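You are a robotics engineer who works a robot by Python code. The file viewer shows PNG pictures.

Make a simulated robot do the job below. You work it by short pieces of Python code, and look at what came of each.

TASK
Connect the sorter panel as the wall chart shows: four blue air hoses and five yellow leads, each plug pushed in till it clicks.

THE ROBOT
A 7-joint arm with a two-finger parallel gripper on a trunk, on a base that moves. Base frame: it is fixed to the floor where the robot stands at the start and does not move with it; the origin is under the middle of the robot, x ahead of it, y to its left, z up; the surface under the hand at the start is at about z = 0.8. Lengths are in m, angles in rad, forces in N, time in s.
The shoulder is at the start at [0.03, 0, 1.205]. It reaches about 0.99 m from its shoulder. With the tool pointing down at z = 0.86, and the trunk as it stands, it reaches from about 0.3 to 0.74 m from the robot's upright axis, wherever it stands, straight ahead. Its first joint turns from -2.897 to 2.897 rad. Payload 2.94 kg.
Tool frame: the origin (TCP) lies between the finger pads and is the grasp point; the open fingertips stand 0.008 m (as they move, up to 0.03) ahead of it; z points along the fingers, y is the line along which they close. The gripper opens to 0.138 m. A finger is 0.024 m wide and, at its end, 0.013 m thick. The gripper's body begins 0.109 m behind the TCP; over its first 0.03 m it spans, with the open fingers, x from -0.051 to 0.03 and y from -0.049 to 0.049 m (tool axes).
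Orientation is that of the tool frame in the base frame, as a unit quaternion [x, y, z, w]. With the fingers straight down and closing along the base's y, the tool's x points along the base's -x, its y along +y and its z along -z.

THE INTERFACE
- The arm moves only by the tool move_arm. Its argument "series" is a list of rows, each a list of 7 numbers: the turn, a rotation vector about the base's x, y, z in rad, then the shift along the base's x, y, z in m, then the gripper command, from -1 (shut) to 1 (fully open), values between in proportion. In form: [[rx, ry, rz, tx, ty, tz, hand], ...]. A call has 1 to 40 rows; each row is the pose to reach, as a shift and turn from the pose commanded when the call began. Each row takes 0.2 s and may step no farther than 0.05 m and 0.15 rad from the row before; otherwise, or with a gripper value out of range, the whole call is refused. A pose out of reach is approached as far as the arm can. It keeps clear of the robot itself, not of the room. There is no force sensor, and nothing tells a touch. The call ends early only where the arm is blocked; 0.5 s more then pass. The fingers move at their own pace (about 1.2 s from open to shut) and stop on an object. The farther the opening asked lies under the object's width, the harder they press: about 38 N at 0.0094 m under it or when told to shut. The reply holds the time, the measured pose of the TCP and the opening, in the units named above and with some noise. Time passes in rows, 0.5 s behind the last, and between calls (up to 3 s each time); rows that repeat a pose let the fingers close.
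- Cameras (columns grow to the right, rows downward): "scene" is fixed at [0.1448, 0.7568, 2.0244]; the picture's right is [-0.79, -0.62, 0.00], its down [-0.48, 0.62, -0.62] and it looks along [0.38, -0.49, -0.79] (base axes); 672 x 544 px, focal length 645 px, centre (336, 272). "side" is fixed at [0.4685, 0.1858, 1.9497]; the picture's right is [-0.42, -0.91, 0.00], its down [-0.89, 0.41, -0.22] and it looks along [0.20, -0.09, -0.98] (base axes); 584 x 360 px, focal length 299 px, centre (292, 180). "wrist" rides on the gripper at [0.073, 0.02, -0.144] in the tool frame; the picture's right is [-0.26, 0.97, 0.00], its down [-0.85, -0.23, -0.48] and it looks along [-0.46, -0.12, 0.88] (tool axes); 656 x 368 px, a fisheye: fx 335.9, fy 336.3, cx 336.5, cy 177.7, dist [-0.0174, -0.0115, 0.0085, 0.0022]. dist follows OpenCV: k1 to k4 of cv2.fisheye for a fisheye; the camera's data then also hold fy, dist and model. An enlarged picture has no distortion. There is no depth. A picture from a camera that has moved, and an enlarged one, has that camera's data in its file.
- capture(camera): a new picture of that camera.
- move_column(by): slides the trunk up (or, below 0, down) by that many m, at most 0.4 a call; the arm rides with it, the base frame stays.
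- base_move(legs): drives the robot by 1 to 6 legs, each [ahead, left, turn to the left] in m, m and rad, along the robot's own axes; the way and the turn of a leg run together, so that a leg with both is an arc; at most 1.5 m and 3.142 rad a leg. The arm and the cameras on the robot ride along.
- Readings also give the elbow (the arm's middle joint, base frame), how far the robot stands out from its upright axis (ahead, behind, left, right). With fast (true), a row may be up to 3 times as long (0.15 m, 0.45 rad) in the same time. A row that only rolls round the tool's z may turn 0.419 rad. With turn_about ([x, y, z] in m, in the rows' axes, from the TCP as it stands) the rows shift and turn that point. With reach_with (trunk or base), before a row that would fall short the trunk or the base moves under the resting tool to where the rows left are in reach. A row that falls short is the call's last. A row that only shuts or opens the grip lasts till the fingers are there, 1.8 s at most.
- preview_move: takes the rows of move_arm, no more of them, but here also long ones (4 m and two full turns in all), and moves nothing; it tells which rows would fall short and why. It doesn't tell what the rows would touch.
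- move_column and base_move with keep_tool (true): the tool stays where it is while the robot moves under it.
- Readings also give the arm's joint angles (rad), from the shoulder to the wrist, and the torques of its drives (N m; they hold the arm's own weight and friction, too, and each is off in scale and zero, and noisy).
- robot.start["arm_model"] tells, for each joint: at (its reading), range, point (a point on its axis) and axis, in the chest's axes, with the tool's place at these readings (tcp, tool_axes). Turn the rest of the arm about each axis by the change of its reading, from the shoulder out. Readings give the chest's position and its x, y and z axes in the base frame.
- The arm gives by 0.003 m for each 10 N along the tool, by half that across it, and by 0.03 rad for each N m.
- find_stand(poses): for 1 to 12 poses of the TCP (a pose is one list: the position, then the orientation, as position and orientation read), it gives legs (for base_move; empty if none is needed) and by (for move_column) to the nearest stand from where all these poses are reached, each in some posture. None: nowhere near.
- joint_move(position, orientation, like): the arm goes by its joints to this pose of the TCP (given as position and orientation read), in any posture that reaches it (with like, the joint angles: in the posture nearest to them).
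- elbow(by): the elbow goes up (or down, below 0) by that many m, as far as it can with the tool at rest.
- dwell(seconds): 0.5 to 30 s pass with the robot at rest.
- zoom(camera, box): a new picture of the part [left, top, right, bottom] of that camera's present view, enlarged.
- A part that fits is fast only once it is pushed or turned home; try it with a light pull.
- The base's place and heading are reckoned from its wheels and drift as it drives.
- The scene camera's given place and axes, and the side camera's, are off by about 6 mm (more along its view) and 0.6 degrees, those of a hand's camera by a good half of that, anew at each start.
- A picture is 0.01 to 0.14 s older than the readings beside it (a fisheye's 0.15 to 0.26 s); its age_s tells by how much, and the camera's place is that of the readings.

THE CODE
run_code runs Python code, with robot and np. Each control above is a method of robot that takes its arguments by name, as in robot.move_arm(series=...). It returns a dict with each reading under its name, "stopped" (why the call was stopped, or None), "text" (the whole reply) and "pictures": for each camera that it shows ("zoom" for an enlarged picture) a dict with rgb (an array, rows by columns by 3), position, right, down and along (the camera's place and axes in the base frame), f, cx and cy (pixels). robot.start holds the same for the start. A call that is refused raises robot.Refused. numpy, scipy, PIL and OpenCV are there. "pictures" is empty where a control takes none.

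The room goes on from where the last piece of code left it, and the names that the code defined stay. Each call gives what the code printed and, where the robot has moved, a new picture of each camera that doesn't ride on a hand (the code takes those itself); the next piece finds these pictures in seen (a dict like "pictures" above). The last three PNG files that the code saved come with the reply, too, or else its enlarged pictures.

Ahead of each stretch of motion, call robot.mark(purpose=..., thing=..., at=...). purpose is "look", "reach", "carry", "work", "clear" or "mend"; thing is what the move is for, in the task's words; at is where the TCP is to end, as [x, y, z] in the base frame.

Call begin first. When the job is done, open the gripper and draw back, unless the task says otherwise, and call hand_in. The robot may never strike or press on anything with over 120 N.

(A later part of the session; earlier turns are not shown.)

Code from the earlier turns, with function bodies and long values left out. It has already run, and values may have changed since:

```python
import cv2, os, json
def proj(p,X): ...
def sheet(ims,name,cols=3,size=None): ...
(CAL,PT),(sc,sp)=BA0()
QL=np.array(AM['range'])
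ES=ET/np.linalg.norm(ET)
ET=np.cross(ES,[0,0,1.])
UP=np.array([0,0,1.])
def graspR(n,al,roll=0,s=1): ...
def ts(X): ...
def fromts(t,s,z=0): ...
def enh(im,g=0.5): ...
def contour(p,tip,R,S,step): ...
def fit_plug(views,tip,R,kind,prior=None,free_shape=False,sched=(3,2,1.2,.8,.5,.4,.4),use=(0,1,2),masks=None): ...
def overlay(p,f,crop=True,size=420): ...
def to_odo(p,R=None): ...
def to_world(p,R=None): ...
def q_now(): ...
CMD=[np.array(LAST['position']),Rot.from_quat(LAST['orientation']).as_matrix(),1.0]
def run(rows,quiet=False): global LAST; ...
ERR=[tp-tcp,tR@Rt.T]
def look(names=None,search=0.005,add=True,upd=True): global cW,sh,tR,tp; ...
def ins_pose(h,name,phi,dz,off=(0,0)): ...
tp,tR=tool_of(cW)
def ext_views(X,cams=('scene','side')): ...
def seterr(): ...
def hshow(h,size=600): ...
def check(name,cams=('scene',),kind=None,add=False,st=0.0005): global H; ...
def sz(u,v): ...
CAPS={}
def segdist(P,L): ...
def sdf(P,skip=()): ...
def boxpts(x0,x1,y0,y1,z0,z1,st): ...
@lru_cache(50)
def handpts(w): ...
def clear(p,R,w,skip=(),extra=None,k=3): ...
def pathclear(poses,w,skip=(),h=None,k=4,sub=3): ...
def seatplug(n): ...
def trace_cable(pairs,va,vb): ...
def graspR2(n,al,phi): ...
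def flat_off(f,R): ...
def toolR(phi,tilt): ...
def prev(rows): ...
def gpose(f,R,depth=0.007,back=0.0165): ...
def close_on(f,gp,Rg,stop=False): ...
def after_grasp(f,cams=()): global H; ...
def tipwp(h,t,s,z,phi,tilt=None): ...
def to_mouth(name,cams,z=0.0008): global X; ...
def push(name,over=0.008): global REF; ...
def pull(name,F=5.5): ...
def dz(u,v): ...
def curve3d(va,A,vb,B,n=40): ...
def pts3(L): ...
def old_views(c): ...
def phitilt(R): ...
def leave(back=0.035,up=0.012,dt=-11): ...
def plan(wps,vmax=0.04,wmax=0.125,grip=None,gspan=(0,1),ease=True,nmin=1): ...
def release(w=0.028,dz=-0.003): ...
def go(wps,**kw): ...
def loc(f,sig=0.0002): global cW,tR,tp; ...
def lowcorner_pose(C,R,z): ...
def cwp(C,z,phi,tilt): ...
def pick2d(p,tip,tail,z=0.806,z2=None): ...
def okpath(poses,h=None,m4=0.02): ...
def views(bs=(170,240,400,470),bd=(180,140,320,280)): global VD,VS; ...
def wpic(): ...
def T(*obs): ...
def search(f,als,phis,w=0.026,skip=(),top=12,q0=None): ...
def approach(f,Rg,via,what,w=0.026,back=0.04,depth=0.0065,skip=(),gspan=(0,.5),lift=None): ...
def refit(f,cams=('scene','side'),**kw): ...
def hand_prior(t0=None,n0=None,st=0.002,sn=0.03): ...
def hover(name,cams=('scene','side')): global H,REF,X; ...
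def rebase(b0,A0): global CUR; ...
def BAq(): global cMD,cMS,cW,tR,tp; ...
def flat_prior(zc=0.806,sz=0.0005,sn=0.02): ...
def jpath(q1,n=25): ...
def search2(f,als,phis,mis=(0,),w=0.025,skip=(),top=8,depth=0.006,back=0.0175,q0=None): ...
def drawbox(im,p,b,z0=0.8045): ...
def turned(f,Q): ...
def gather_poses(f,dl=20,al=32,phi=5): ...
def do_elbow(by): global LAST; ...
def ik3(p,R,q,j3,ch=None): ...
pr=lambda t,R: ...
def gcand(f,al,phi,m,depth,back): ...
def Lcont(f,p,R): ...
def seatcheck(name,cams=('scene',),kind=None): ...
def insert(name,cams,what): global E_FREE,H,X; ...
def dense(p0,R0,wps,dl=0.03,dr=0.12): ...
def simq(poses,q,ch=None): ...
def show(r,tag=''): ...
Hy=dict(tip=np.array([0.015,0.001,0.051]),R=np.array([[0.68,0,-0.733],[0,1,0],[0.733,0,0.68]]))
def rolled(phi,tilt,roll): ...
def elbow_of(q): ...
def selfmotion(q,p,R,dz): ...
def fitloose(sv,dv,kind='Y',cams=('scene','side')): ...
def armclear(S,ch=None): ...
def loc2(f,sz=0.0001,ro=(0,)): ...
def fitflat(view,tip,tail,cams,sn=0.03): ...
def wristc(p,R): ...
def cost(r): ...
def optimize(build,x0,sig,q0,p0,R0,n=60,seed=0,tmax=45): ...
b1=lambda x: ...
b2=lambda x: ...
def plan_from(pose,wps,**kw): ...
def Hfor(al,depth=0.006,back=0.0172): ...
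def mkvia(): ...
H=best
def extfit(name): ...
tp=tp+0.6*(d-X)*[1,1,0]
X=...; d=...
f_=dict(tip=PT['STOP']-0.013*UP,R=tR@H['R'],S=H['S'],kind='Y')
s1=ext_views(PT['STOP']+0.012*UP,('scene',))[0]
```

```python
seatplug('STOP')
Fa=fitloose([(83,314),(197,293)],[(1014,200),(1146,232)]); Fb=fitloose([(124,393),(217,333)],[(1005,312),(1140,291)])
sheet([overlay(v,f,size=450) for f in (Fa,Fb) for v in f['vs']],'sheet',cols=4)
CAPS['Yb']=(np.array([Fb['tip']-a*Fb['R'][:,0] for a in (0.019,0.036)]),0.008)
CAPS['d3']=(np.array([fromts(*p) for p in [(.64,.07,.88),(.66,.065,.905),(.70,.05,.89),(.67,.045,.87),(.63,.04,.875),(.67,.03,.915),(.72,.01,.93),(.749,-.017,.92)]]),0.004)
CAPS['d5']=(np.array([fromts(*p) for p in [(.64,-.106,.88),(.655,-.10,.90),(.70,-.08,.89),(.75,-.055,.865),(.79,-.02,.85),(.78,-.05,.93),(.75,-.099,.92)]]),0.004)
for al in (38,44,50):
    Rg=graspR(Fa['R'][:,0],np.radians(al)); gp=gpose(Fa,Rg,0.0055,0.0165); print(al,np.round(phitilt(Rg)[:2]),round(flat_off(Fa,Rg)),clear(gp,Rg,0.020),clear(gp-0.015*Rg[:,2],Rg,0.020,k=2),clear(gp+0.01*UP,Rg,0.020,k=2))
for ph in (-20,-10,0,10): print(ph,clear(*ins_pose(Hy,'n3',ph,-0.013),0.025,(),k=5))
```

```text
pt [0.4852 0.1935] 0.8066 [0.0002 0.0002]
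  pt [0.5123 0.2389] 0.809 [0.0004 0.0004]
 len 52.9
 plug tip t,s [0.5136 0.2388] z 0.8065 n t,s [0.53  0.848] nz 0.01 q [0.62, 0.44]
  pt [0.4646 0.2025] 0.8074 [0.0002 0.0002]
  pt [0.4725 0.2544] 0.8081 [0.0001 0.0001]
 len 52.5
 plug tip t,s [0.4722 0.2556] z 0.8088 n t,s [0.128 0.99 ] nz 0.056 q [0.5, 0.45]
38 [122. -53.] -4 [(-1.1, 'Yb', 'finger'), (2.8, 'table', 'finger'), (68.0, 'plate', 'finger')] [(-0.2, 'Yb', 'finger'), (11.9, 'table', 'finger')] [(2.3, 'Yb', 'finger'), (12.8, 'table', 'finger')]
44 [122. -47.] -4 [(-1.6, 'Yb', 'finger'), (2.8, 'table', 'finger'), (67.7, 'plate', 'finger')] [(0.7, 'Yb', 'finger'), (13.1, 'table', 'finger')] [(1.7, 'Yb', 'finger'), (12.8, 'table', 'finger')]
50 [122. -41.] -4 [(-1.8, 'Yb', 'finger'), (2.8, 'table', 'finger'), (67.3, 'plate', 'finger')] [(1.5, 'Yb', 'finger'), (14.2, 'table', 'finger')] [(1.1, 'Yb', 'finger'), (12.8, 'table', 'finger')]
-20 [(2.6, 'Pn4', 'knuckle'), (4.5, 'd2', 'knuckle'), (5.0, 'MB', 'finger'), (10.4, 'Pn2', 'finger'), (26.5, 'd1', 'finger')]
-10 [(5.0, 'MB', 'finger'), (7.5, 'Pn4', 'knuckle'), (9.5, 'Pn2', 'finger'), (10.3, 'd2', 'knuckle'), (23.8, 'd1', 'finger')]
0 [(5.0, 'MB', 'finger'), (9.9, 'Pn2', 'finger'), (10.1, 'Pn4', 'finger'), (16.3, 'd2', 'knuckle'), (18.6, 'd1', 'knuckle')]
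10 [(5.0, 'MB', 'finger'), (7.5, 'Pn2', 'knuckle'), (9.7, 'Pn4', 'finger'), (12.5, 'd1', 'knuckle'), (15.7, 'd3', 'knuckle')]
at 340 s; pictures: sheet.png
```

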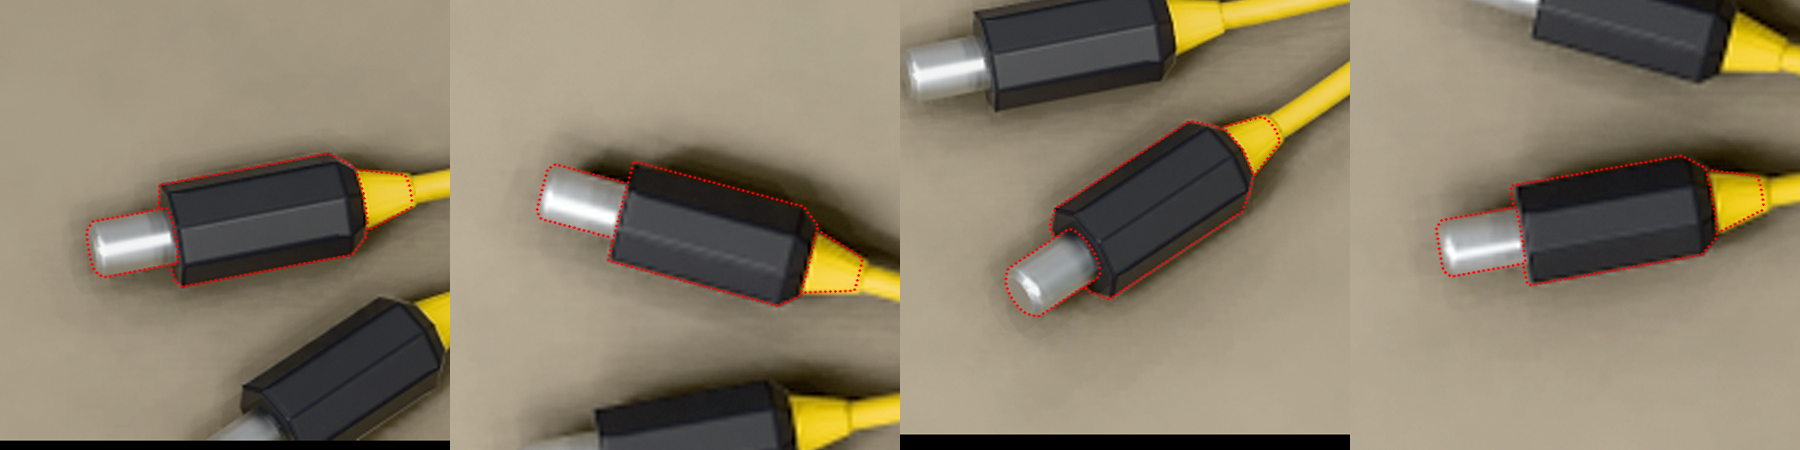

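```python
import inspect
views()
a=robot.capture(camera='scene')['pictures']['scene']['rgb']; b=robot.capture(camera='side')['pictures']['side']['rgb']
from PIL import Image
Image.fromarray(a).save('sc.png'); Image.fromarray(b).save('sd.png')
print(Fa['tip'],Fa['R'][:,0],Fb['tip'],Fb['R'][:,0], list(CAPS.keys()), CMD, ET, ES)
```

```text
[0.54   0.1709 0.8065] [0.6344 0.7729 0.0097] [0.5011 0.1929 0.8088] [0.2537 0.9657 0.0558] ['PEJECTOR', 'c1', 'PA', 'PSHUT', 'c2', 'PB', 'PBLOW', 'c3', 'PC', 'PD', 'c4', 'POPEN', 'Pn2', 'd1', 'PBARRIER', 'Pn4', 'd2', 'PCOLOUR', 'Pn1', 'd3', 'PVACUUM', 'Pn5', 'PSTOP', 'Yb', 'd5'] [array([ 0.7098, -0.2096,  0.8959]), array([[-0.594 , -0.573 ,  0.5647],
       [-0.4189,  0.8196,  0.391 ],
       [-0.6868, -0.0043, -0.7268]]), -1.0] [ 0.9917 -0.1283  0.    ] [0.1283 0.9917 0.    ]
at 340 s; pictures: views.png, sc.png, sd.png
```

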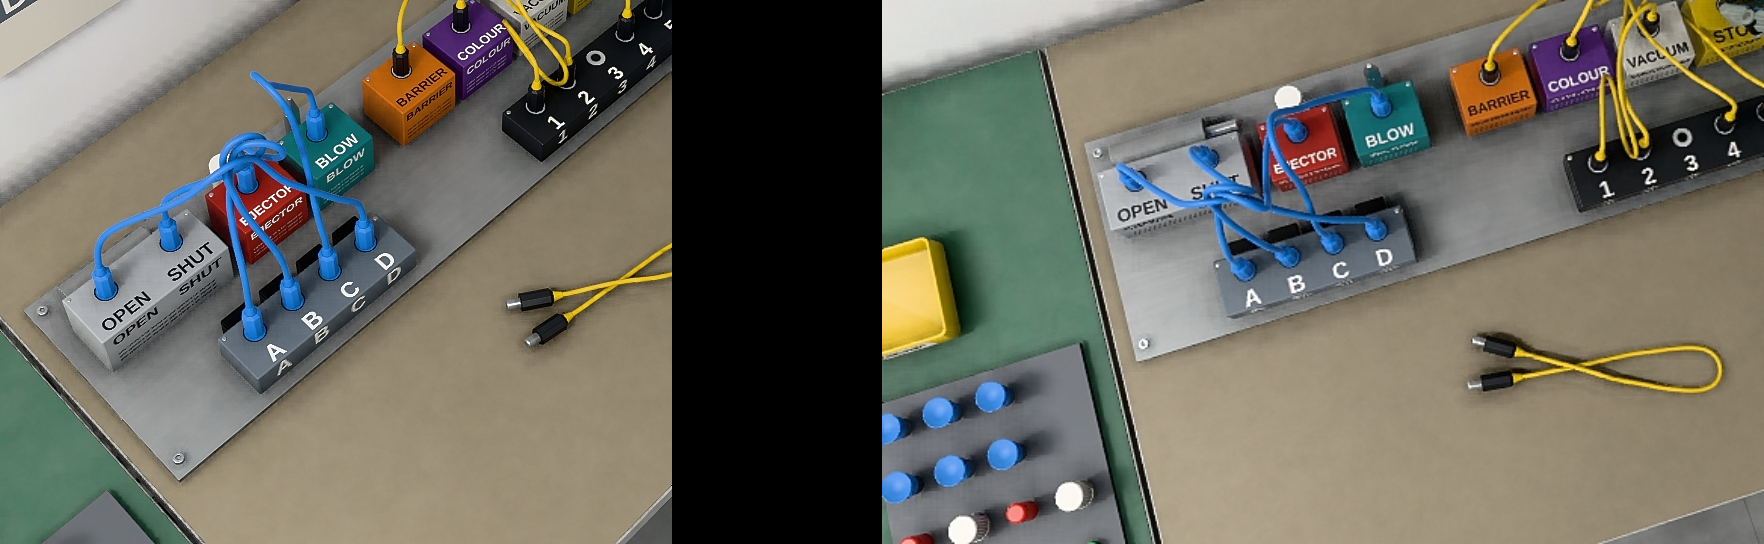

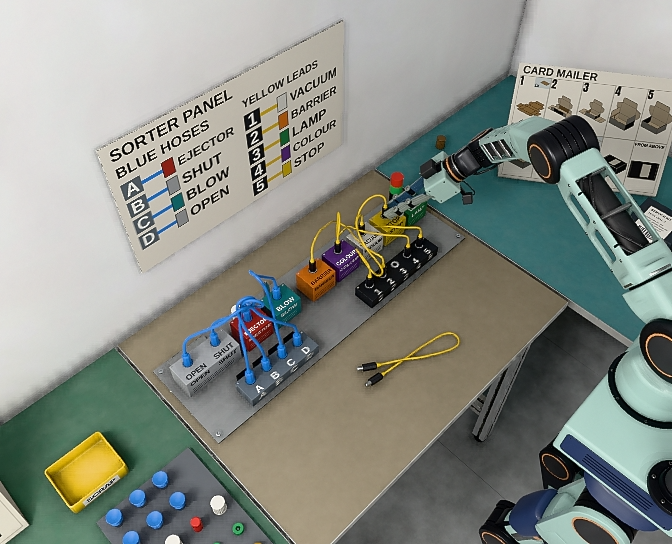

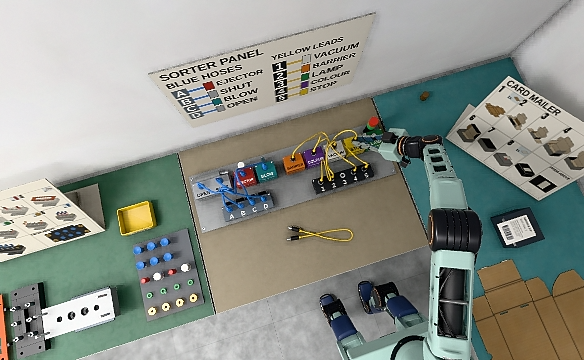

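```python
n=Fa['R'][:,0].copy(); n[2]=0
Rg=graspR(n,np.radians(44)); print(phitilt(Rg)[:2]); gp=gpose(Fa,Rg,0.0055,0.0165); print(gp,ts(gp))
for w in (0.018,0.02,0.022): print(w,clear(gp,Rg,w))
pc,Rc=to_world(CMD[0],CMD[1]); print(ts(pc),pc[2],phitilt(Rc)[:2])
lv=leave(); print(ts(lv[0]),lv[0][2],phitilt(lv[1])[:2])
print(q_now().round(2),QL.round(2))
for k in ('d1','d2','d3','d5'): print(k,[(tuple((ts(p)*1000).round().astype(int)),int(p[2]*1000)) for p in CAPS[k][0][::max(1,len(CAPS[k][0])//10)]])
```

```text
(np.float64(122.00644004586609), np.float64(-46.00000000000001))
[0.5094 0.1354 0.8305] [0.4878 0.1996]
0.018 [(-0.7, 'Yb', 'finger'), (2.8, 'table', 'finger'), (68.5, 'plate', 'finger')]
0.02 [(-1.7, 'Yb', 'finger'), (2.8, 'table', 'finger'), (67.6, 'plate', 'finger')]
0.022 [(-2.6, 'Yb', 'finger'), (2.8, 'table', 'finger'), (66.8, 'plate', 'finger')]
[ 0.7314 -0.1163] 0.8958814731075067 (np.float64(-42.471241142525166), np.float64(43.37932525514532))
[ 0.709  -0.1369] 0.9114712651357011 (np.float64(-42.51790163384352), np.float64(32.37919442138162))
[ 0.28  1.17 -0.29  1.24  1.38  0.93 -2.09] [[-2.86  2.86]
 [-1.47  2.06]
 [-2.57  2.57]
 [ 0.03  2.57]
 [-2.86  2.86]
 [-2.01  2.01]
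 [-3.    3.  ]]
d1 [((np.int64(641), np.int64(27)), 878), ((np.int64(645), np.int64(32)), 898), ((np.int64(664), np.int64(37)), 903), ((np.int64(689), np.int64(35)), 901), ((np.int64(716), np.int64(26)), 892), ((np.int64(743), np.int64(12)), 877), ((np.int64(771), np.int64(-1)), 867), ((np.int64(797), np.int64(-8)), 864), ((np.int64(811), np.int64(0)), 875), ((np.int64(811), np.int64(25)), 891), ((np.int64(800), np.int64(53)), 909), ((np.int64(786), np.int64(79)), 925), ((np.int64(777), np.int64(103)), 928), ((np.int64(766), np.int64(125)), 929), ((np.int64(755), np.int64(139)), 921), ((np.int64(751), np.int64(145)), 902)]
d2 [((np.int64(640), np.int64(-60)), 880), ((np.int64(649), np.int64(-61)), 894), ((np.int64(667), np.int64(-53)), 897), ((np.int64(686), np.int64(-42)), 898), ((np.int64(704), np.int64(-33)), 900), ((np.int64(724), np.int64(-24)), 899), ((np.int64(744), np.int64(-19)), 897), ((np.int64(767), np.int64(-15)), 886), ((np.int64(789), np.int64(-5)), 873), ((np.int64(798), np.int64(13)), 865), ((np.int64(790), np.int64(30)), 903), ((np.int64(786), np.int64(29)), 938), ((np.int64(772), np.int64(34)), 967), ((np.int64(755), np.int64(50)), 967), ((np.int64(750), np.int64(58)), 946), ((np.int64(750), np.int64(62)), 917)]
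d3 [((np.int64(640), np.int64(70)), 880), ((np.int64(660), np.int64(65)), 905), ((np.int64(700), np.int64(50)), 890), ((np.int64(670), np.int64(45)), 870), ((np.int64(630), np.int64(40)), 875), ((np.int64(670), np.int64(30)), 915), ((np.int64(720), np.int64(10)), 930), ((np.int64(749), np.int64(-17)), 920)]
d5 [((np.int64(640), np.int64(-106)), 880), ((np.int64(655), np.int64(-100)), 900), ((np.int64(700), np.int64(-80)), 890), ((np.int64(750), np.int64(-55)), 865), ((np.int64(790), np.int64(-20)), 850), ((np.int64(780), np.int64(-50)), 930), ((np.int64(750), np.int64(-99)), 920)]
at 340 s; pictures: none, as the robot has not moved
```

```python
pre=gp-0.04*Rg[:,2]
def route(via):
    P=dense(pc,Rc,via+[(pre,Rg),(gp,Rg)]); r=simq(P,q_now()); return r,P
res=[]
for ph1,ti1 in [(-30,25),(-10,20),(0,10),(-30,10)]:
  for ph2,ti2 in [(30,0),(60,0),(60,-15),(60,15),(90,-10),(40,-20),(90,10)]:
    via=[lv,(fromts(.62,-.14,.985),toolR(ph1,ti1)),(fromts(.50,.02,.97),toolR(ph2,ti2))]
    r,P=route(via); res.append((r['travel'],ph1,ti1,ph2,ti2,r))
res.sort(key=lambda x:x[0])
for x in res[:10]: show(x[-1],str(x[1:5]))
```

```text
(-30, 10, 40, -20) q [-0.49  1.09 -0.45  2.18  2.25  1.15  0.26] minm 0.3 J4 err 0.0 step 0.15 travel 8.7
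(0, 10, 40, -20) q [-0.48  1.09 -0.44  2.18  2.25  1.14  0.25] minm 0.3 J4 err 0.0 step 0.16 travel 8.8
(-30, 10, 60, -15) q [-0.5   1.1  -0.46  2.18  2.25  1.16  0.26] minm 0.3 J4 err 0.0 step 0.16 travel 8.8
(0, 10, 60, -15) q [-0.49  1.09 -0.45  2.18  2.25  1.15  0.25] minm 0.3 J4 err 0.0 step 0.16 travel 8.9
(-30, 25, 60, -15) q [-0.45  1.08 -0.42  2.18  2.24  1.12  0.23] minm 0.3 J4 err 0.0 step 0.16 travel 9.1
(0, 10, 30, 0) q [-0.45  1.08 -0.42  2.18  2.24  1.12  0.23] minm 0.3 J4 err 0.0 step 0.16 travel 9.1
(-30, 25, 40, -20) q [-0.45  1.08 -0.41  2.18  2.24  1.12  0.23] minm 0.3 J4 err 0.0 step 0.17 travel 9.2
(-30, 10, 30, 0) q [-0.47  1.08 -0.43  2.18  2.25  1.13  0.24] minm 0.3 J4 err 0.0 step 0.14 travel 9.2
(-10, 20, 60, -15) q [-0.47  1.08 -0.43  2.18  2.25  1.13  0.24] minm 0.3 J4 err 0.0 step 0.16 travel 9.2
(-10, 20, 40, -20) q [-0.46  1.08 -0.42  2.18  2.25  1.13  0.23] minm 0.3 J4 err 0.0 step 0.18 travel 9.3
at 340 s; pictures: none, as the robot has not moved
```

```python
print('flat',flat_off(Fa,Rg))
print('clear at STOP when opened',[ (w,clear(pc-0.004*UP,Rc,w,skip=('PSTOP','d5'))) for w in (0.024,0.028)])
r=release(0.026,dz=-0.004); print(r['width'],r['stopped'])
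pc,Rc=to_world(CMD[0],CMD[1]); lv=leave()
via=[lv,(fromts(.63,-.15,.975),toolR(-30,10)),(fromts(.50,.01,.96),toolR(45,-20))]
rows,ok=approach(Fa,Rg,via,'far plug of the last yellow lead',w=0.02,back=0.04,depth=0.0055,skip=('PSTOP',),gspan=(0.4,0.8)); print(ok,len(rows)); 
print(prev(rows))
P=dense(pc,Rc,via+[(pre,Rg),(gp,Rg)]); r_=simq(P,q_now()); armclear(r_['S'])
look(add=False); wpic()
```

```text
flat -3.8161575970765096
clear at STOP when opened [(0.024, [(2.4, 'STOP', 'finger'), (18.1, 'LAMP', 'finger'), (31.4, 'VACUUM', 'finger')]), (0.028, [(2.4, 'STOP', 'finger'), (16.8, 'LAMP', 'finger'), (30.2, 'VACUUM', 'finger')])]
0.0256 None
 at grasp [(-1.8, 'Yb', 'finger'), (2.8, 'table', 'finger'), (68.0, 'plate', 'finger')] flat -4
 clear [(3.7, 'STOP', 'finger', 0), (12.1, 'd5', 'knuckle', 0), (13.7, 'LAMP', 'finger', 1), (23.9, 'Yb', 'finger', 30)]
 rows 32 end J [-0.49  1.09 -0.45  2.18  2.25  1.15  0.26] margin [2.37 0.91 1.62 0.3  0.61 0.66 0.97] err 0.0 max step 0.15
True 31
 preview: every row is in reach
True
 arm clear (0.156, 'table', 32) elbow [0.34 0.16] 1.34
shot 133 LAMP(0.2,-1.7)
 pnp [ 1.5 -0.   0.5 -0.1  0.9  0.1] cost 2.4 true-cmd [1.9 1.9 0.5] [ 8.7 -5.7 -4.6]
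at 340 s; pictures: scene, side, w.png
```

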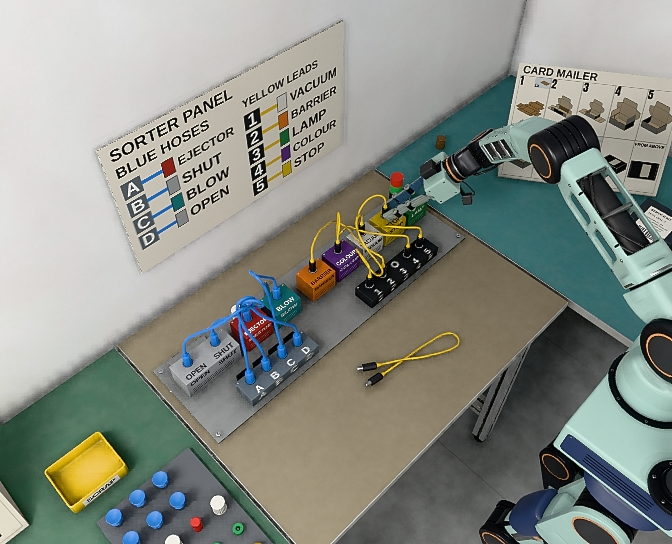

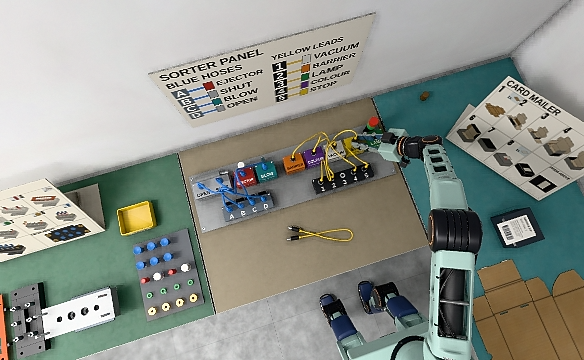

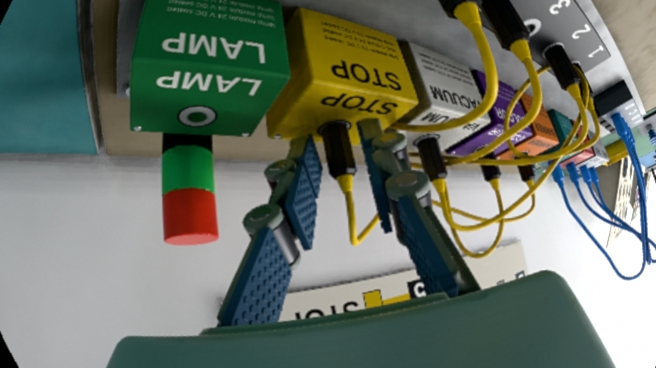

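```python
r=run(rows)
look(add=False); wpic()
g=loc2(Fa,ro=(-15,0,15)); hshow(g,600)
```

```text
t 346.8 rows 31 err mm [ 0.1 -0.1  2. ] rot [-0.006  0.004 -0.005] w 0.02 J [-0.48  1.01 -0.51  2.27  2.18  1.18  0.25] tau [0.81, -15.35, -3.67, -0.03, 0.22, 1.44, 0.01] chest z 1.2048
shot 134 
 pnp [0. 0. 0. 0. 0. 0.] cost 0.0 true-cmd [0.7 1.6 1.5] [-4.   2.5 -2. ]
 seen minus known [ 1.4 -0.6 -0.1] [0.6] flat -2
at 347 s; pictures: scene, side, w.png, sheet.png
```

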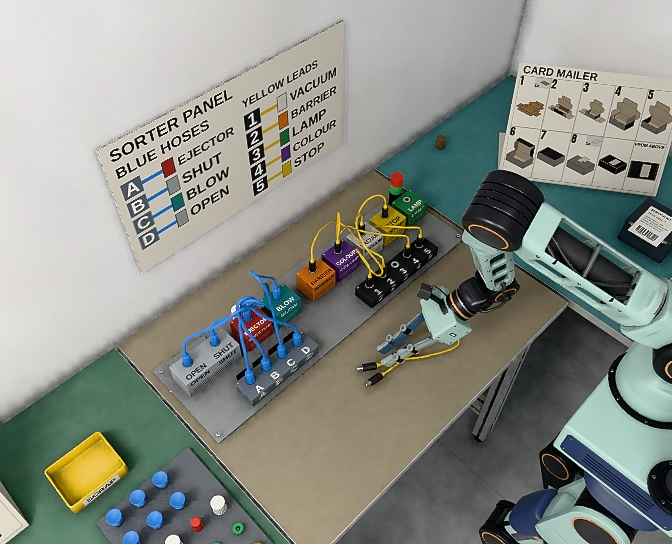

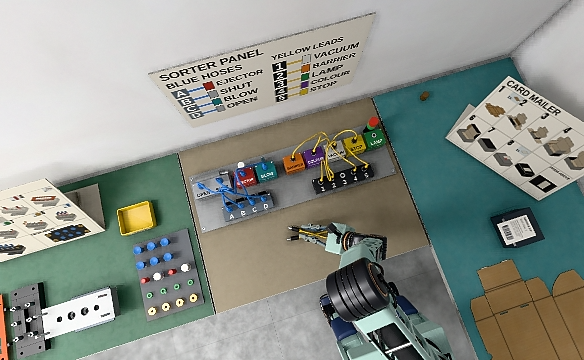

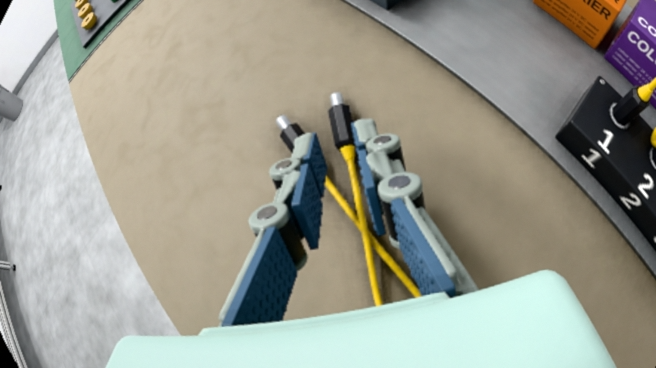

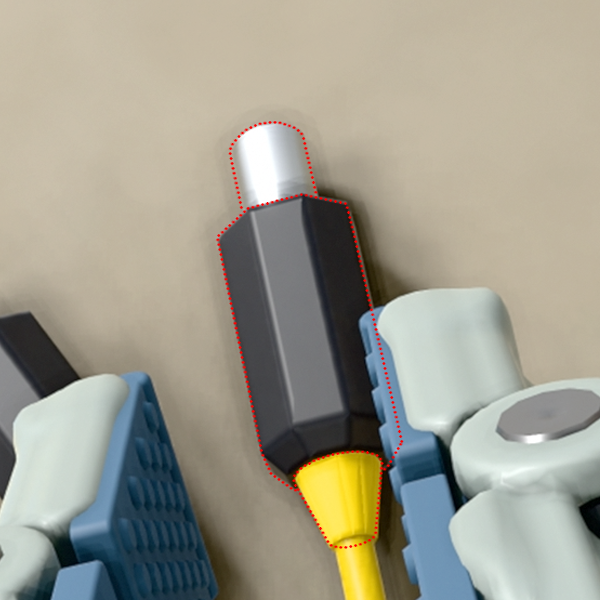

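```python
gp=gpose(g,Rg,0.0055,0.0165)
away=Rg[:,1]*np.sign(Rg[:,1]@(Fa['tip']-Fb['tip']))
gp=gp+0.0007*away
print(clear(gp-(g['tip']-Fa['tip']),Rg,0.02))
r=close_on(g,gp,Rg)
H=after_grasp(g); hshow(H,600); wpic()
```

```text
[(-1.0, 'Yb', 'finger'), (3.1, 'table', 'finger'), (67.1, 'plate', 'finger')]
t 348.4 rows 5 err mm [-0.6  1.5  3.1] rot [-0.011  0.005 -0.003] w 0.0155 J [-0.5   1.09 -0.46  2.18  2.25  1.14  0.27] tau [1.05, -15.58, -3.69, -0.13, 0.22, 1.22, 0.02] chest z 1.2056
shot 135 
 pnp [0. 0. 0. 0. 0. 0.] cost 0.0 true-cmd [-0.5  3.3  3.4] [-8.9  5.8 -4.8]
 before closing: grip point [-7.4  2.3 29.9] n [ 0.699 -0.002  0.715]
 expected tip [13.59  1.1  51.38] 44.4
 hand: tip [14.24  0.98 50.61] alpha 43.8 ny 0.0 q [0.39] front gap 3.1 low depth 5.0
at 348 s; pictures: scene, side, sheet.png, w.png
```

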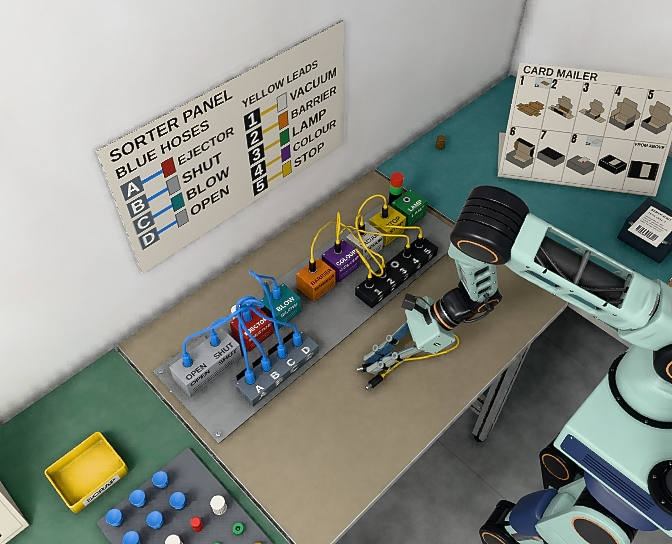

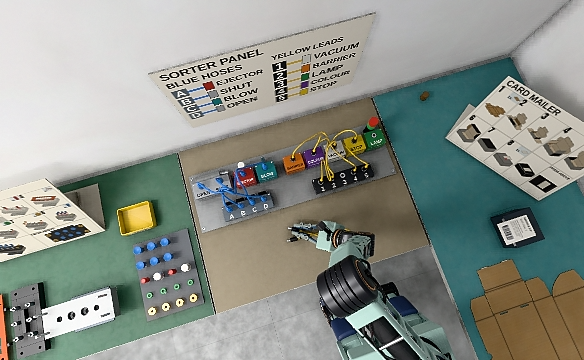

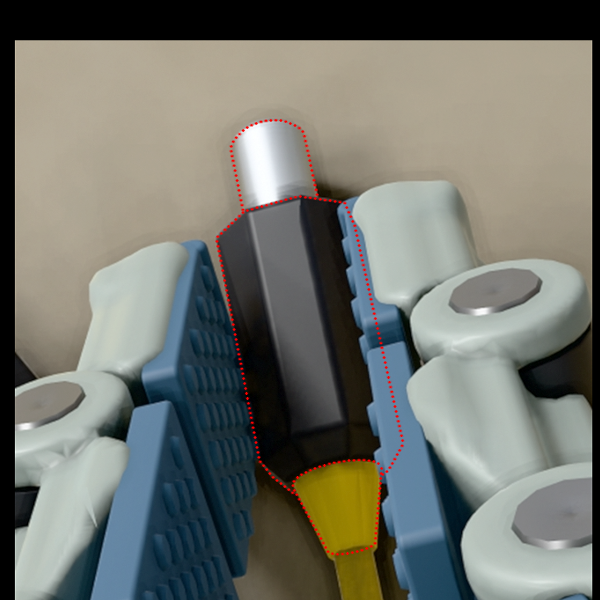

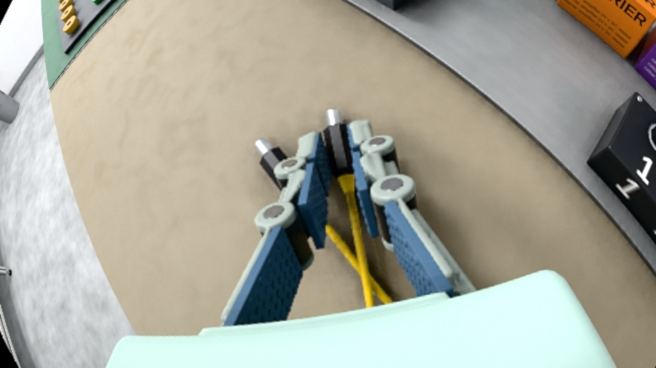

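```python
del CAPS['Yb']
for ph in (-15,-8,0,8,15,25):
    p_,R_=ins_pose(H,'n3',ph,-0.013); print(ph,clear(p_,R_,0.0155,skip=('n3',),k=4),clear(p_,R_,0.024,skip=('n3',),k=3))
pc,Rc=to_world(CMD[0],CMD[1])
for m in [(50,15),(60,0),(40,0),(70,20),(30,-10)]:
    wps=[tipwp(H,.512,.21,.862,116,-34),tipwp(H,.53,.06,.885,*m),tipwp(H,.60,-.018,.868,0),ins_pose(H,'n3',0,0.010)]
    show(simq(dense(pc,Rc,wps),q_now()),str(m))
```

```text
-15 [(4.0, 'MB', 'finger'), (8.8, 'Pn4', 'knuckle'), (12.2, 'd2', 'knuckle'), (14.7, 'Pn2', 'finger')] [(4.0, 'MB', 'finger'), (5.4, 'Pn4', 'knuckle'), (8.6, 'd2', 'knuckle')]
-8 [(4.0, 'MB', 'finger'), (12.4, 'Pn4', 'knuckle'), (14.6, 'Pn2', 'finger'), (16.0, 'd2', 'knuckle')] [(4.0, 'MB', 'finger'), (9.2, 'Pn4', 'knuckle'), (10.1, 'Pn2', 'finger')]
0 [(4.0, 'MB', 'finger'), (14.9, 'Pn2', 'finger'), (15.1, 'Pn4', 'finger'), (20.4, 'd2', 'knuckle')] [(4.0, 'MB', 'finger'), (10.4, 'Pn2', 'finger'), (10.6, 'Pn4', 'finger')]
8 [(4.0, 'MB', 'finger'), (12.3, 'Pn2', 'knuckle'), (14.8, 'Pn4', 'finger'), (18.2, 'd1', 'knuckle')] [(4.0, 'MB', 'finger'), (9.2, 'Pn2', 'knuckle'), (10.4, 'Pn4', 'finger')]
15 [(4.0, 'MB', 'finger'), (8.7, 'Pn2', 'knuckle'), (14.3, 'd1', 'knuckle'), (14.9, 'Pn4', 'finger')] [(4.0, 'MB', 'finger'), (5.3, 'Pn2', 'knuckle'), (10.7, 'd1', 'knuckle')]
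25 [(4.0, 'Pn2', 'knuckle'), (4.0, 'MB', 'finger'), (9.0, 'd1', 'knuckle'), (13.8, 'd3', 'knuckle')] [(0.3, 'Pn2', 'knuckle'), (4.0, 'MB', 'finger'), (4.8, 'd1', 'knuckle')]
(50, 15) q [ 0.31  0.84  0.24  2.13  0.06 -0.57 -0.27] minm 0.29 J4 err 0.0 step 0.34 travel 10.8
(60, 0) q [ 0.49  0.89  0.44  2.13  0.2  -0.59 -0.54] minm 0.29 J4 err 0.0 step 0.45 travel 12.0
(40, 0) q [ 0.57  0.92  0.53  2.13  0.27 -0.61 -0.67] minm 0.29 J4 err 0.0 step 0.61 travel 12.7
(70, 20) q [ 0.05  0.82 -0.06  2.13 -0.15 -0.58  0.1 ] minm 0.29 J4 err 0.0 step 0.2 travel 10.8
(30, -10) q [-0.57  1.04 -0.75  2.13  2.62  0.78 -2.2 ] minm 0.24 J5 err 0.0 step 0.8 travel 13.0
at 348 s; pictures: none, as the robot has not moved
```

```python
wps=[tipwp(H,.512,.21,.862,116,-30),tipwp(H,.53,.06,.885,70,22),tipwp(H,.595,-.016,.868,4),ins_pose(H,'n3',0,0.010)]
rows,poses=plan(wps); pathclear(poses,0.0155,skip=(),h=H,k=6); ok=okpath(poses,H); ok2=prev(rows)
armclear(simq(poses,q_now())['S'])
if ok and ok2:
    robot.mark(purpose='carry',thing='yellow lead plug to socket 3',at=list(map(float,to_odo(poses[-1][0]))))
    r=run(rows); hover('n3')
```

```text
clear [(1.4, 'table', 'plug', 0), (10.5, 'MB', 'plug', 25), (15.5, 'Pn2', 'finger', 25), (15.7, 'Pn4', 'finger', 25), (19.7, 'd2', 'finger', 24), (21.2, 'd1', 'finger', 24)]
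 rows 26 end J [-0.05  0.83 -0.16  2.13 -0.22 -0.59  0.23] margin [1.81 1.01 1.54 0.28 0.69 0.91 2.01] err 0.0 max step 0.22
 tip [(514, 232, 815), (513, 212, 854), (513, 184, 864), (516, 155, 867), (519, 124, 871), (524, 92, 877), (531, 61, 883), (544, 42, 881), (557, 26, 877), (571, 10, 874), (584, -4, 871), (606, -15, 862), (637, -17, 846)]
 preview: every row is in reach
 arm clear (0.158, 'table', 0) elbow [0.33 0.03] 1.42
t 353.9 rows 26 err mm [-0.6  0.9  3.7] rot [ 0.003 -0.005 -0.001] w 0.0155 J [-0.06  0.83 -0.18  2.14 -0.23 -0.61  0.25] tau [1.17, -16.21, -2.41, -2.47, 0.22, -1.19, -0.02] chest z 1.2048
shot 136 LAMP(2.4,-0.5) n3(3.8,-1.1)
 pnp [ 0.4 -1.5 -3.5 -0.7  0.  -2.4] cost 11.9 true-cmd [-2.6  2.3  1.7] [ 1.  -6.3 -0.1]
 hand: tip [14.75  1.09 51.24] alpha 45.7 ny 0.014 q [0.33, 0.14, 0.19] front gap 3.5 low depth 3.8
 tip-socket t,s [-2.54  2.15] z 11.09 axis [-0.028  0.016]
at 354 s; pictures: scene, side, w.png, sheet.png
```

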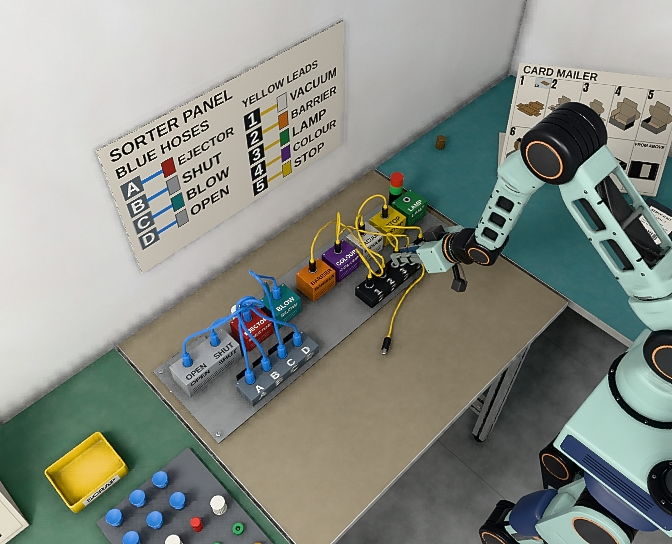

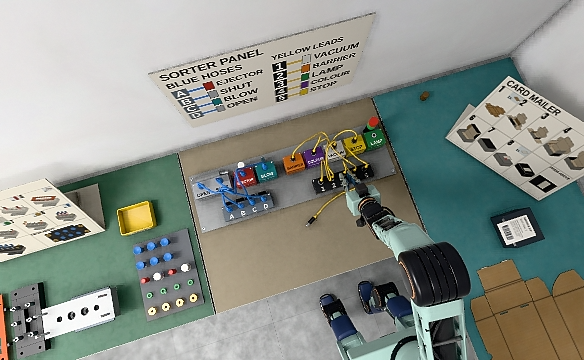

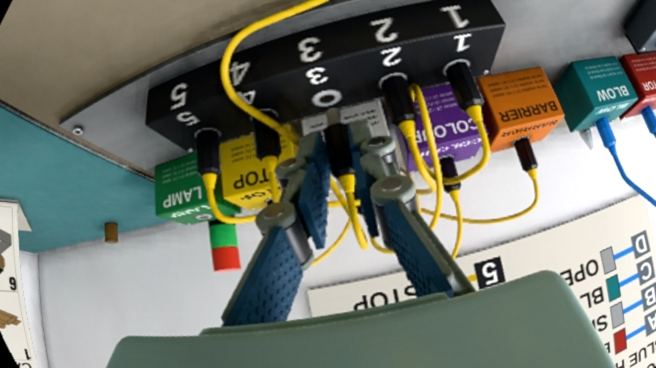

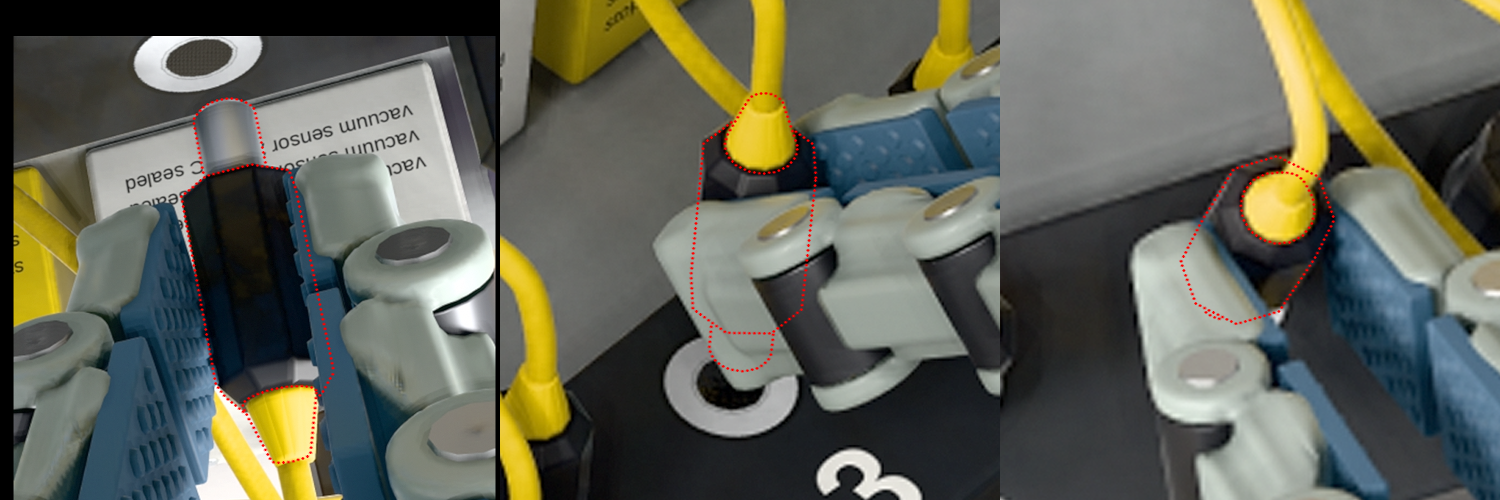

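```python
d=extfit('n3')
a=robot.zoom(camera='scene',box=[365,215,455,305])['pictures']['zoom']['rgb']
b=robot.zoom(camera='side',box=[315,145,385,215])['pictures']['zoom']['rgb']
c=robot.zoom(camera='wrist',box=[200,20,420,280])['pictures']['zoom']['rgb']
def rs(x,h=650): return cv2.resize(x,(int(x.shape[1]*h/x.shape[0]),h),interpolation=cv2.INTER_CUBIC)
Image.fromarray(np.hstack([rs(a),rs(b),rs(c)])).save('z.png')
```

```text
fixed cameras only [-2.69  1.89] 11.34 [0.25, 0.16]
at 354 s; pictures: none, as the robot has not moved
```

View z.png

```text
The path z.png is not an absolute path, it should start with `/`. Maybe you meant /z.png?
```

```python
print(a.shape,b.shape,c.shape)
Image.fromarray(np.hstack([rs(a),rs(b)])).save('z1.png'); Image.fromarray(rs(c,800)).save('z2.png')
```

```text
(544, 672, 3) (360, 584, 3) (656, 656, 3)
at 354 s; pictures: z1.png, z2.png
```

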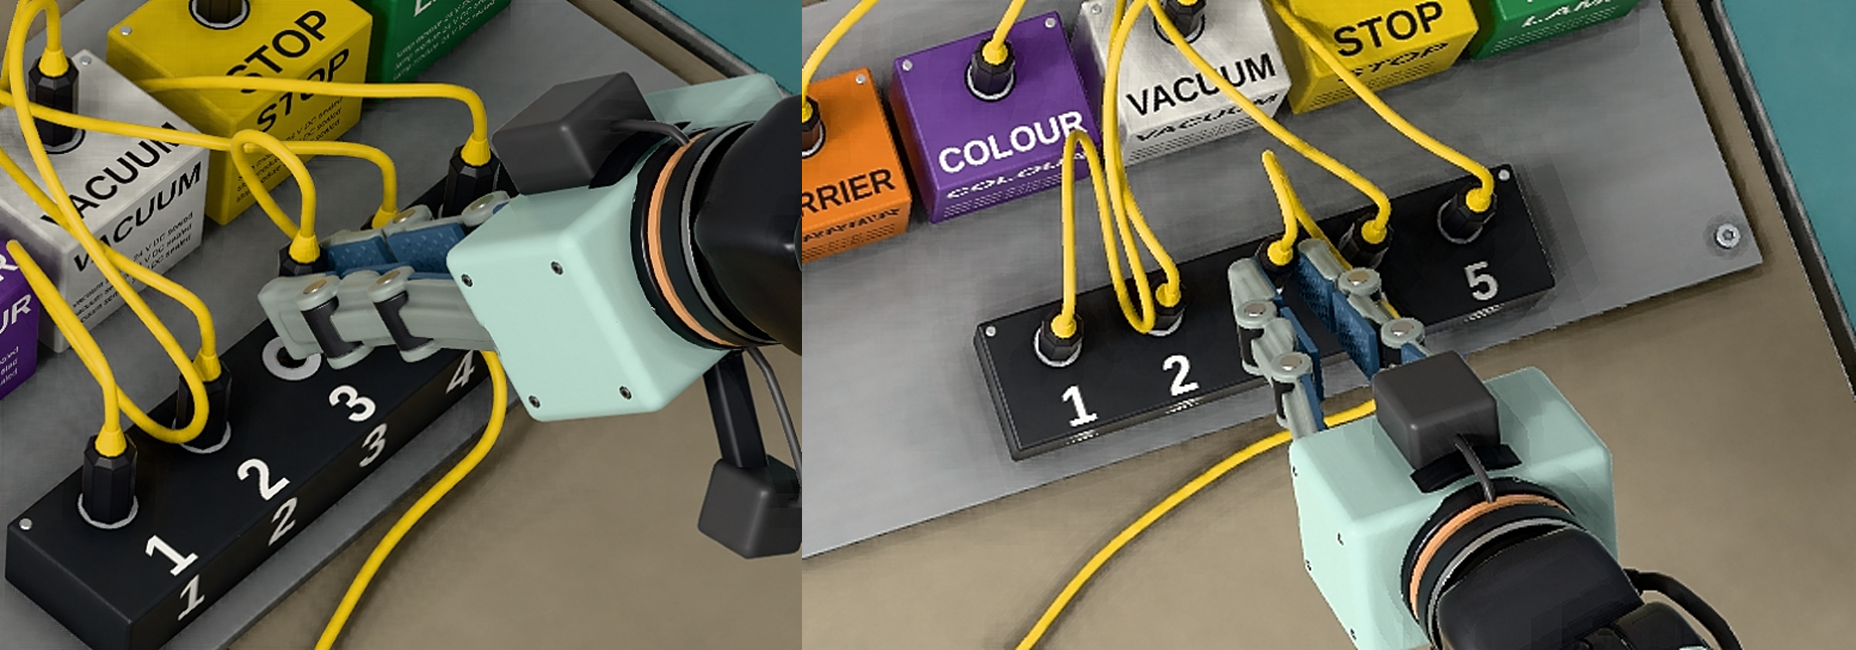

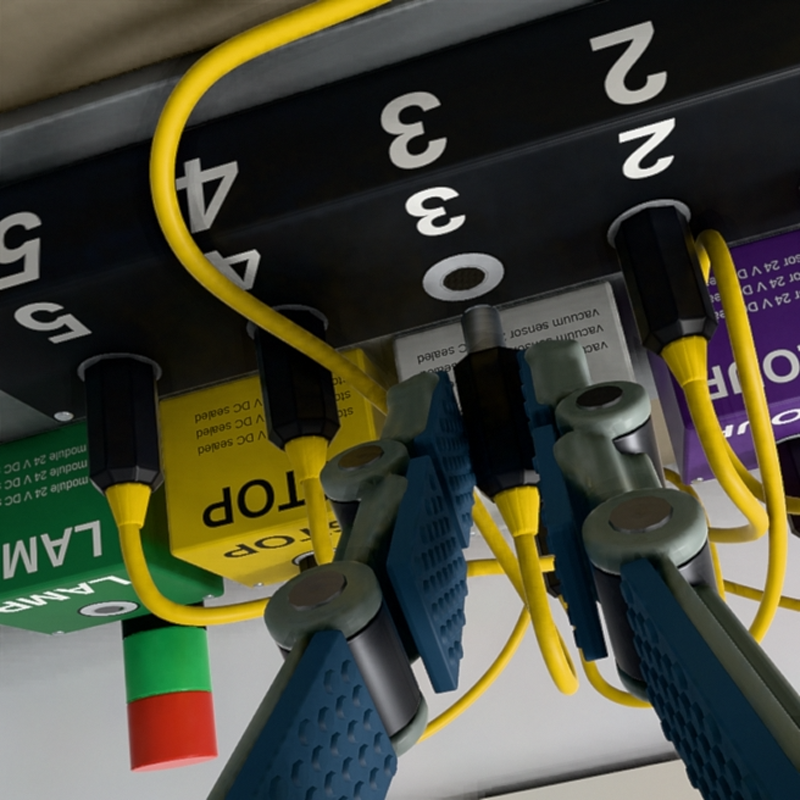

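```python
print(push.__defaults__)
done=insert('n3',('scene','side'),'yellow lead'); d=extfit('n3'); wpic()
```

```text
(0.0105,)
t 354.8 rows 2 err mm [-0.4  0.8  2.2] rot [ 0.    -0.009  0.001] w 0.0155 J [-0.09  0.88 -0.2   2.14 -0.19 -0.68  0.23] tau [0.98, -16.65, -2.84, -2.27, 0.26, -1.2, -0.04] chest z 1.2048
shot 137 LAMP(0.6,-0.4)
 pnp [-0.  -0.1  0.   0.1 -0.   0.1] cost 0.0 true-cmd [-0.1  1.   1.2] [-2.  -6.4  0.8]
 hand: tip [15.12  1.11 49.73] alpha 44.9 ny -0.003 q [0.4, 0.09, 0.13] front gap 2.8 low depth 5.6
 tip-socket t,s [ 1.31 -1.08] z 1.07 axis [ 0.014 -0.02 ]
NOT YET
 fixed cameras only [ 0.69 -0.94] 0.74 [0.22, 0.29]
at 355 s; pictures: scene, side, sheet.png, w.png
```

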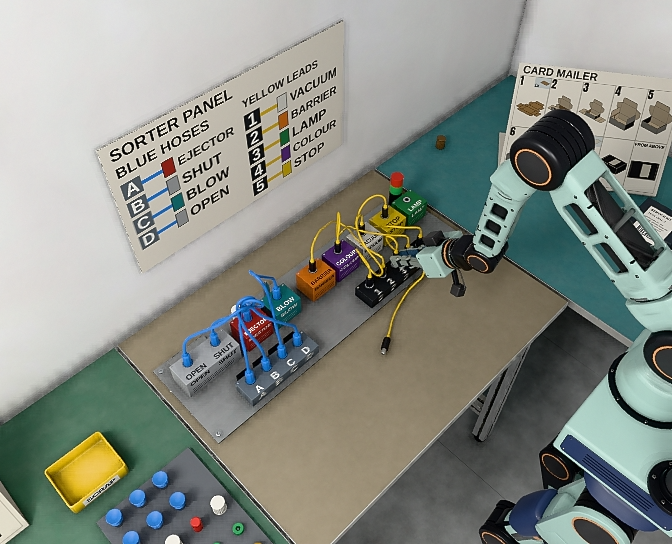

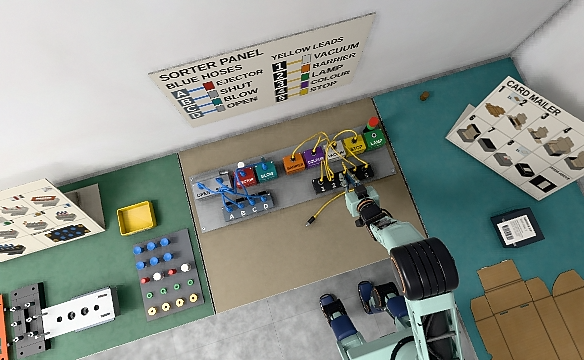

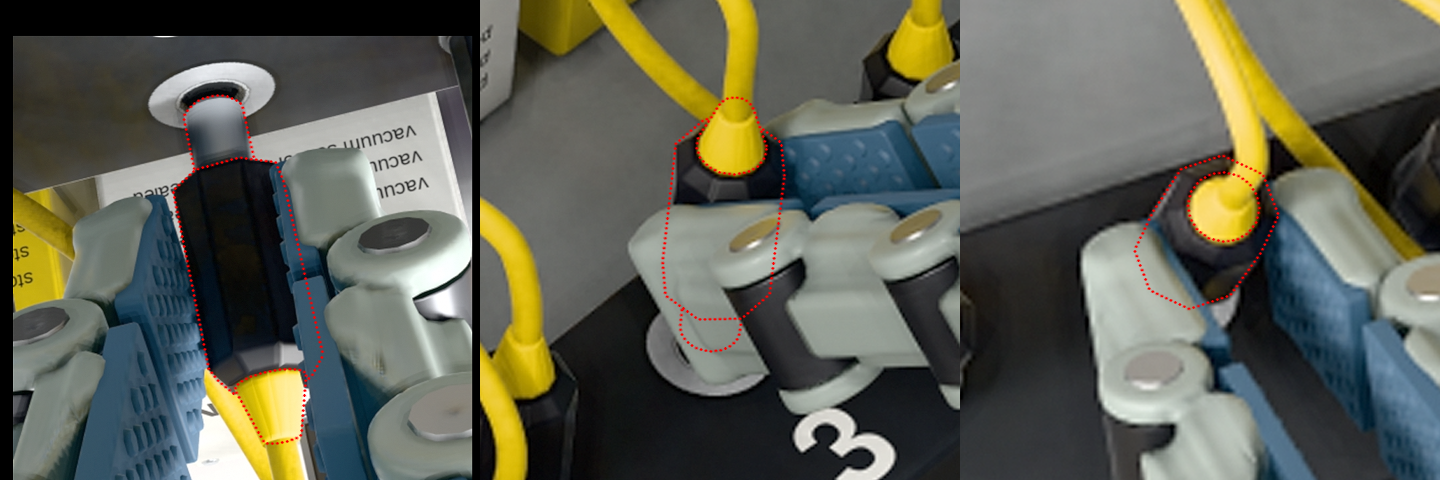

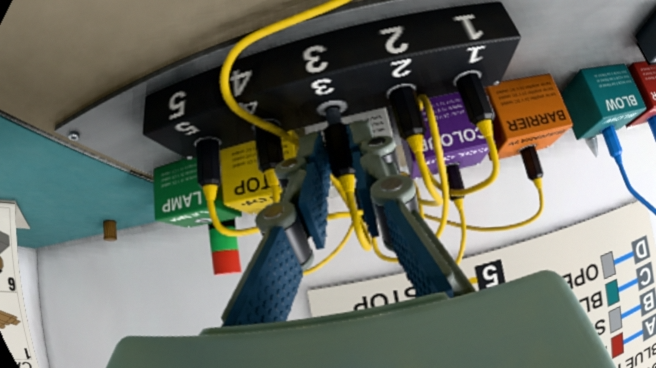

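```python
def ringview(name,v,H):
    im=enh(v['rgb'],0.8).copy(); c=proj(v,tR.T@(PT[name]-tp)); s=4.0
    Mx=np.array([[s,0,400-s*c[0]],[0,s,300-s*c[1]]]); im=cv2.warpAffine(im,Mx,(800,700),flags=cv2.INTER_CUBIC)
    for rad,col in ((0.0092,(255,0,0)),(0.0048,(0,255,0))):
        for a_ in np.linspace(0,2*np.pi,48,endpoint=False):
            u=proj(v,tR.T@(PT[name]+rad*(np.cos(a_)*ET+np.sin(a_)*ES)-tp))@Mx[:,:2].T+Mx[:,2]; cv2.circle(im,(int(u[0]),int(u[1])),2,col,-1)
    C=contour(v,H['tip'],H['R'],H['S'],2)
    for u in C[:,4:6]@Mx[:,:2].T+Mx[:,2]: cv2.circle(im,(int(u[0]),int(u[1])),2,(255,0,255),-1)
    for d_,col in ((ET,(0,0,255)),(ES,(0,255,255))):
        u=proj(v,tR.T@(PT[name]+0.001*d_-tp))@Mx[:,:2].T+Mx[:,2]; cv2.line(im,(400,300),(int(u[0]),int(u[1])),col,2)
    Image.fromarray(im).save('ring.png')
ringview('n3',H['vs'][0],H)
```

```text
at 355 s; pictures: ring.png
```

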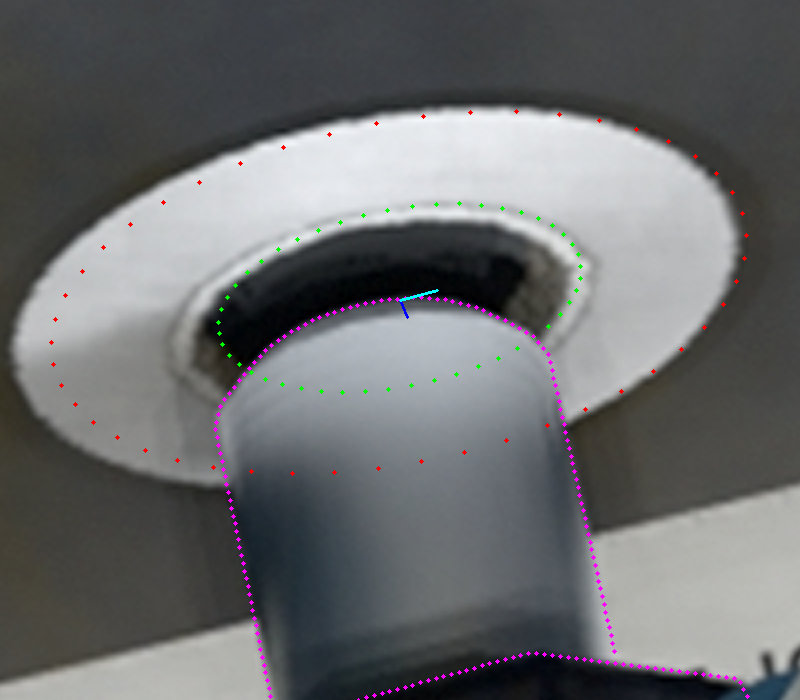

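```python
X0=tp+tR@H['tip']-PT['n3']; Xw=0.0009*ET-0.0007*ES+0.0009*UP; tp=tp+(Xw-X0)
E_FREE=(tp-to_world(CMD[0],CMD[1])[0])[2]
robot.mark(purpose='work',thing='push the yellow lead plug into socket 3',at=list(map(float,CMD[0]-0.014*UP)))
X,F=push('n3'); d=extfit('n3'); Image.fromarray(overlay(H['vs'][0],H,size=600)).save('o.png')
```

```text
t 356.6 rows 7 err mm [-0.4  0.4 12.8] rot [-0.002 -0.03  -0.001] w 0.0155 J [-0.1   0.93 -0.21  2.12 -0.17 -0.74  0.23] tau [1.0, -7.86, -0.41, 1.16, -0.42, 1.81, -0.09] chest z 1.2052
 force on hand t,s,z [-2.4 -1.  16.7]
shot 138 
 pnp [0. 0. 0. 0. 0. 0.] cost 0.0 true-cmd [ 0.7 -0.1 12. ] [ -4.2 -29.   -1.9]
 tip-socket t,s [ 2.45 -1.43] z -12.15 axis [ 0.036 -0.019]
 fixed cameras only [ 1.17 -0.72] -13.2 [0.21, 0.23]
at 357 s; pictures: scene, side, o.png
```

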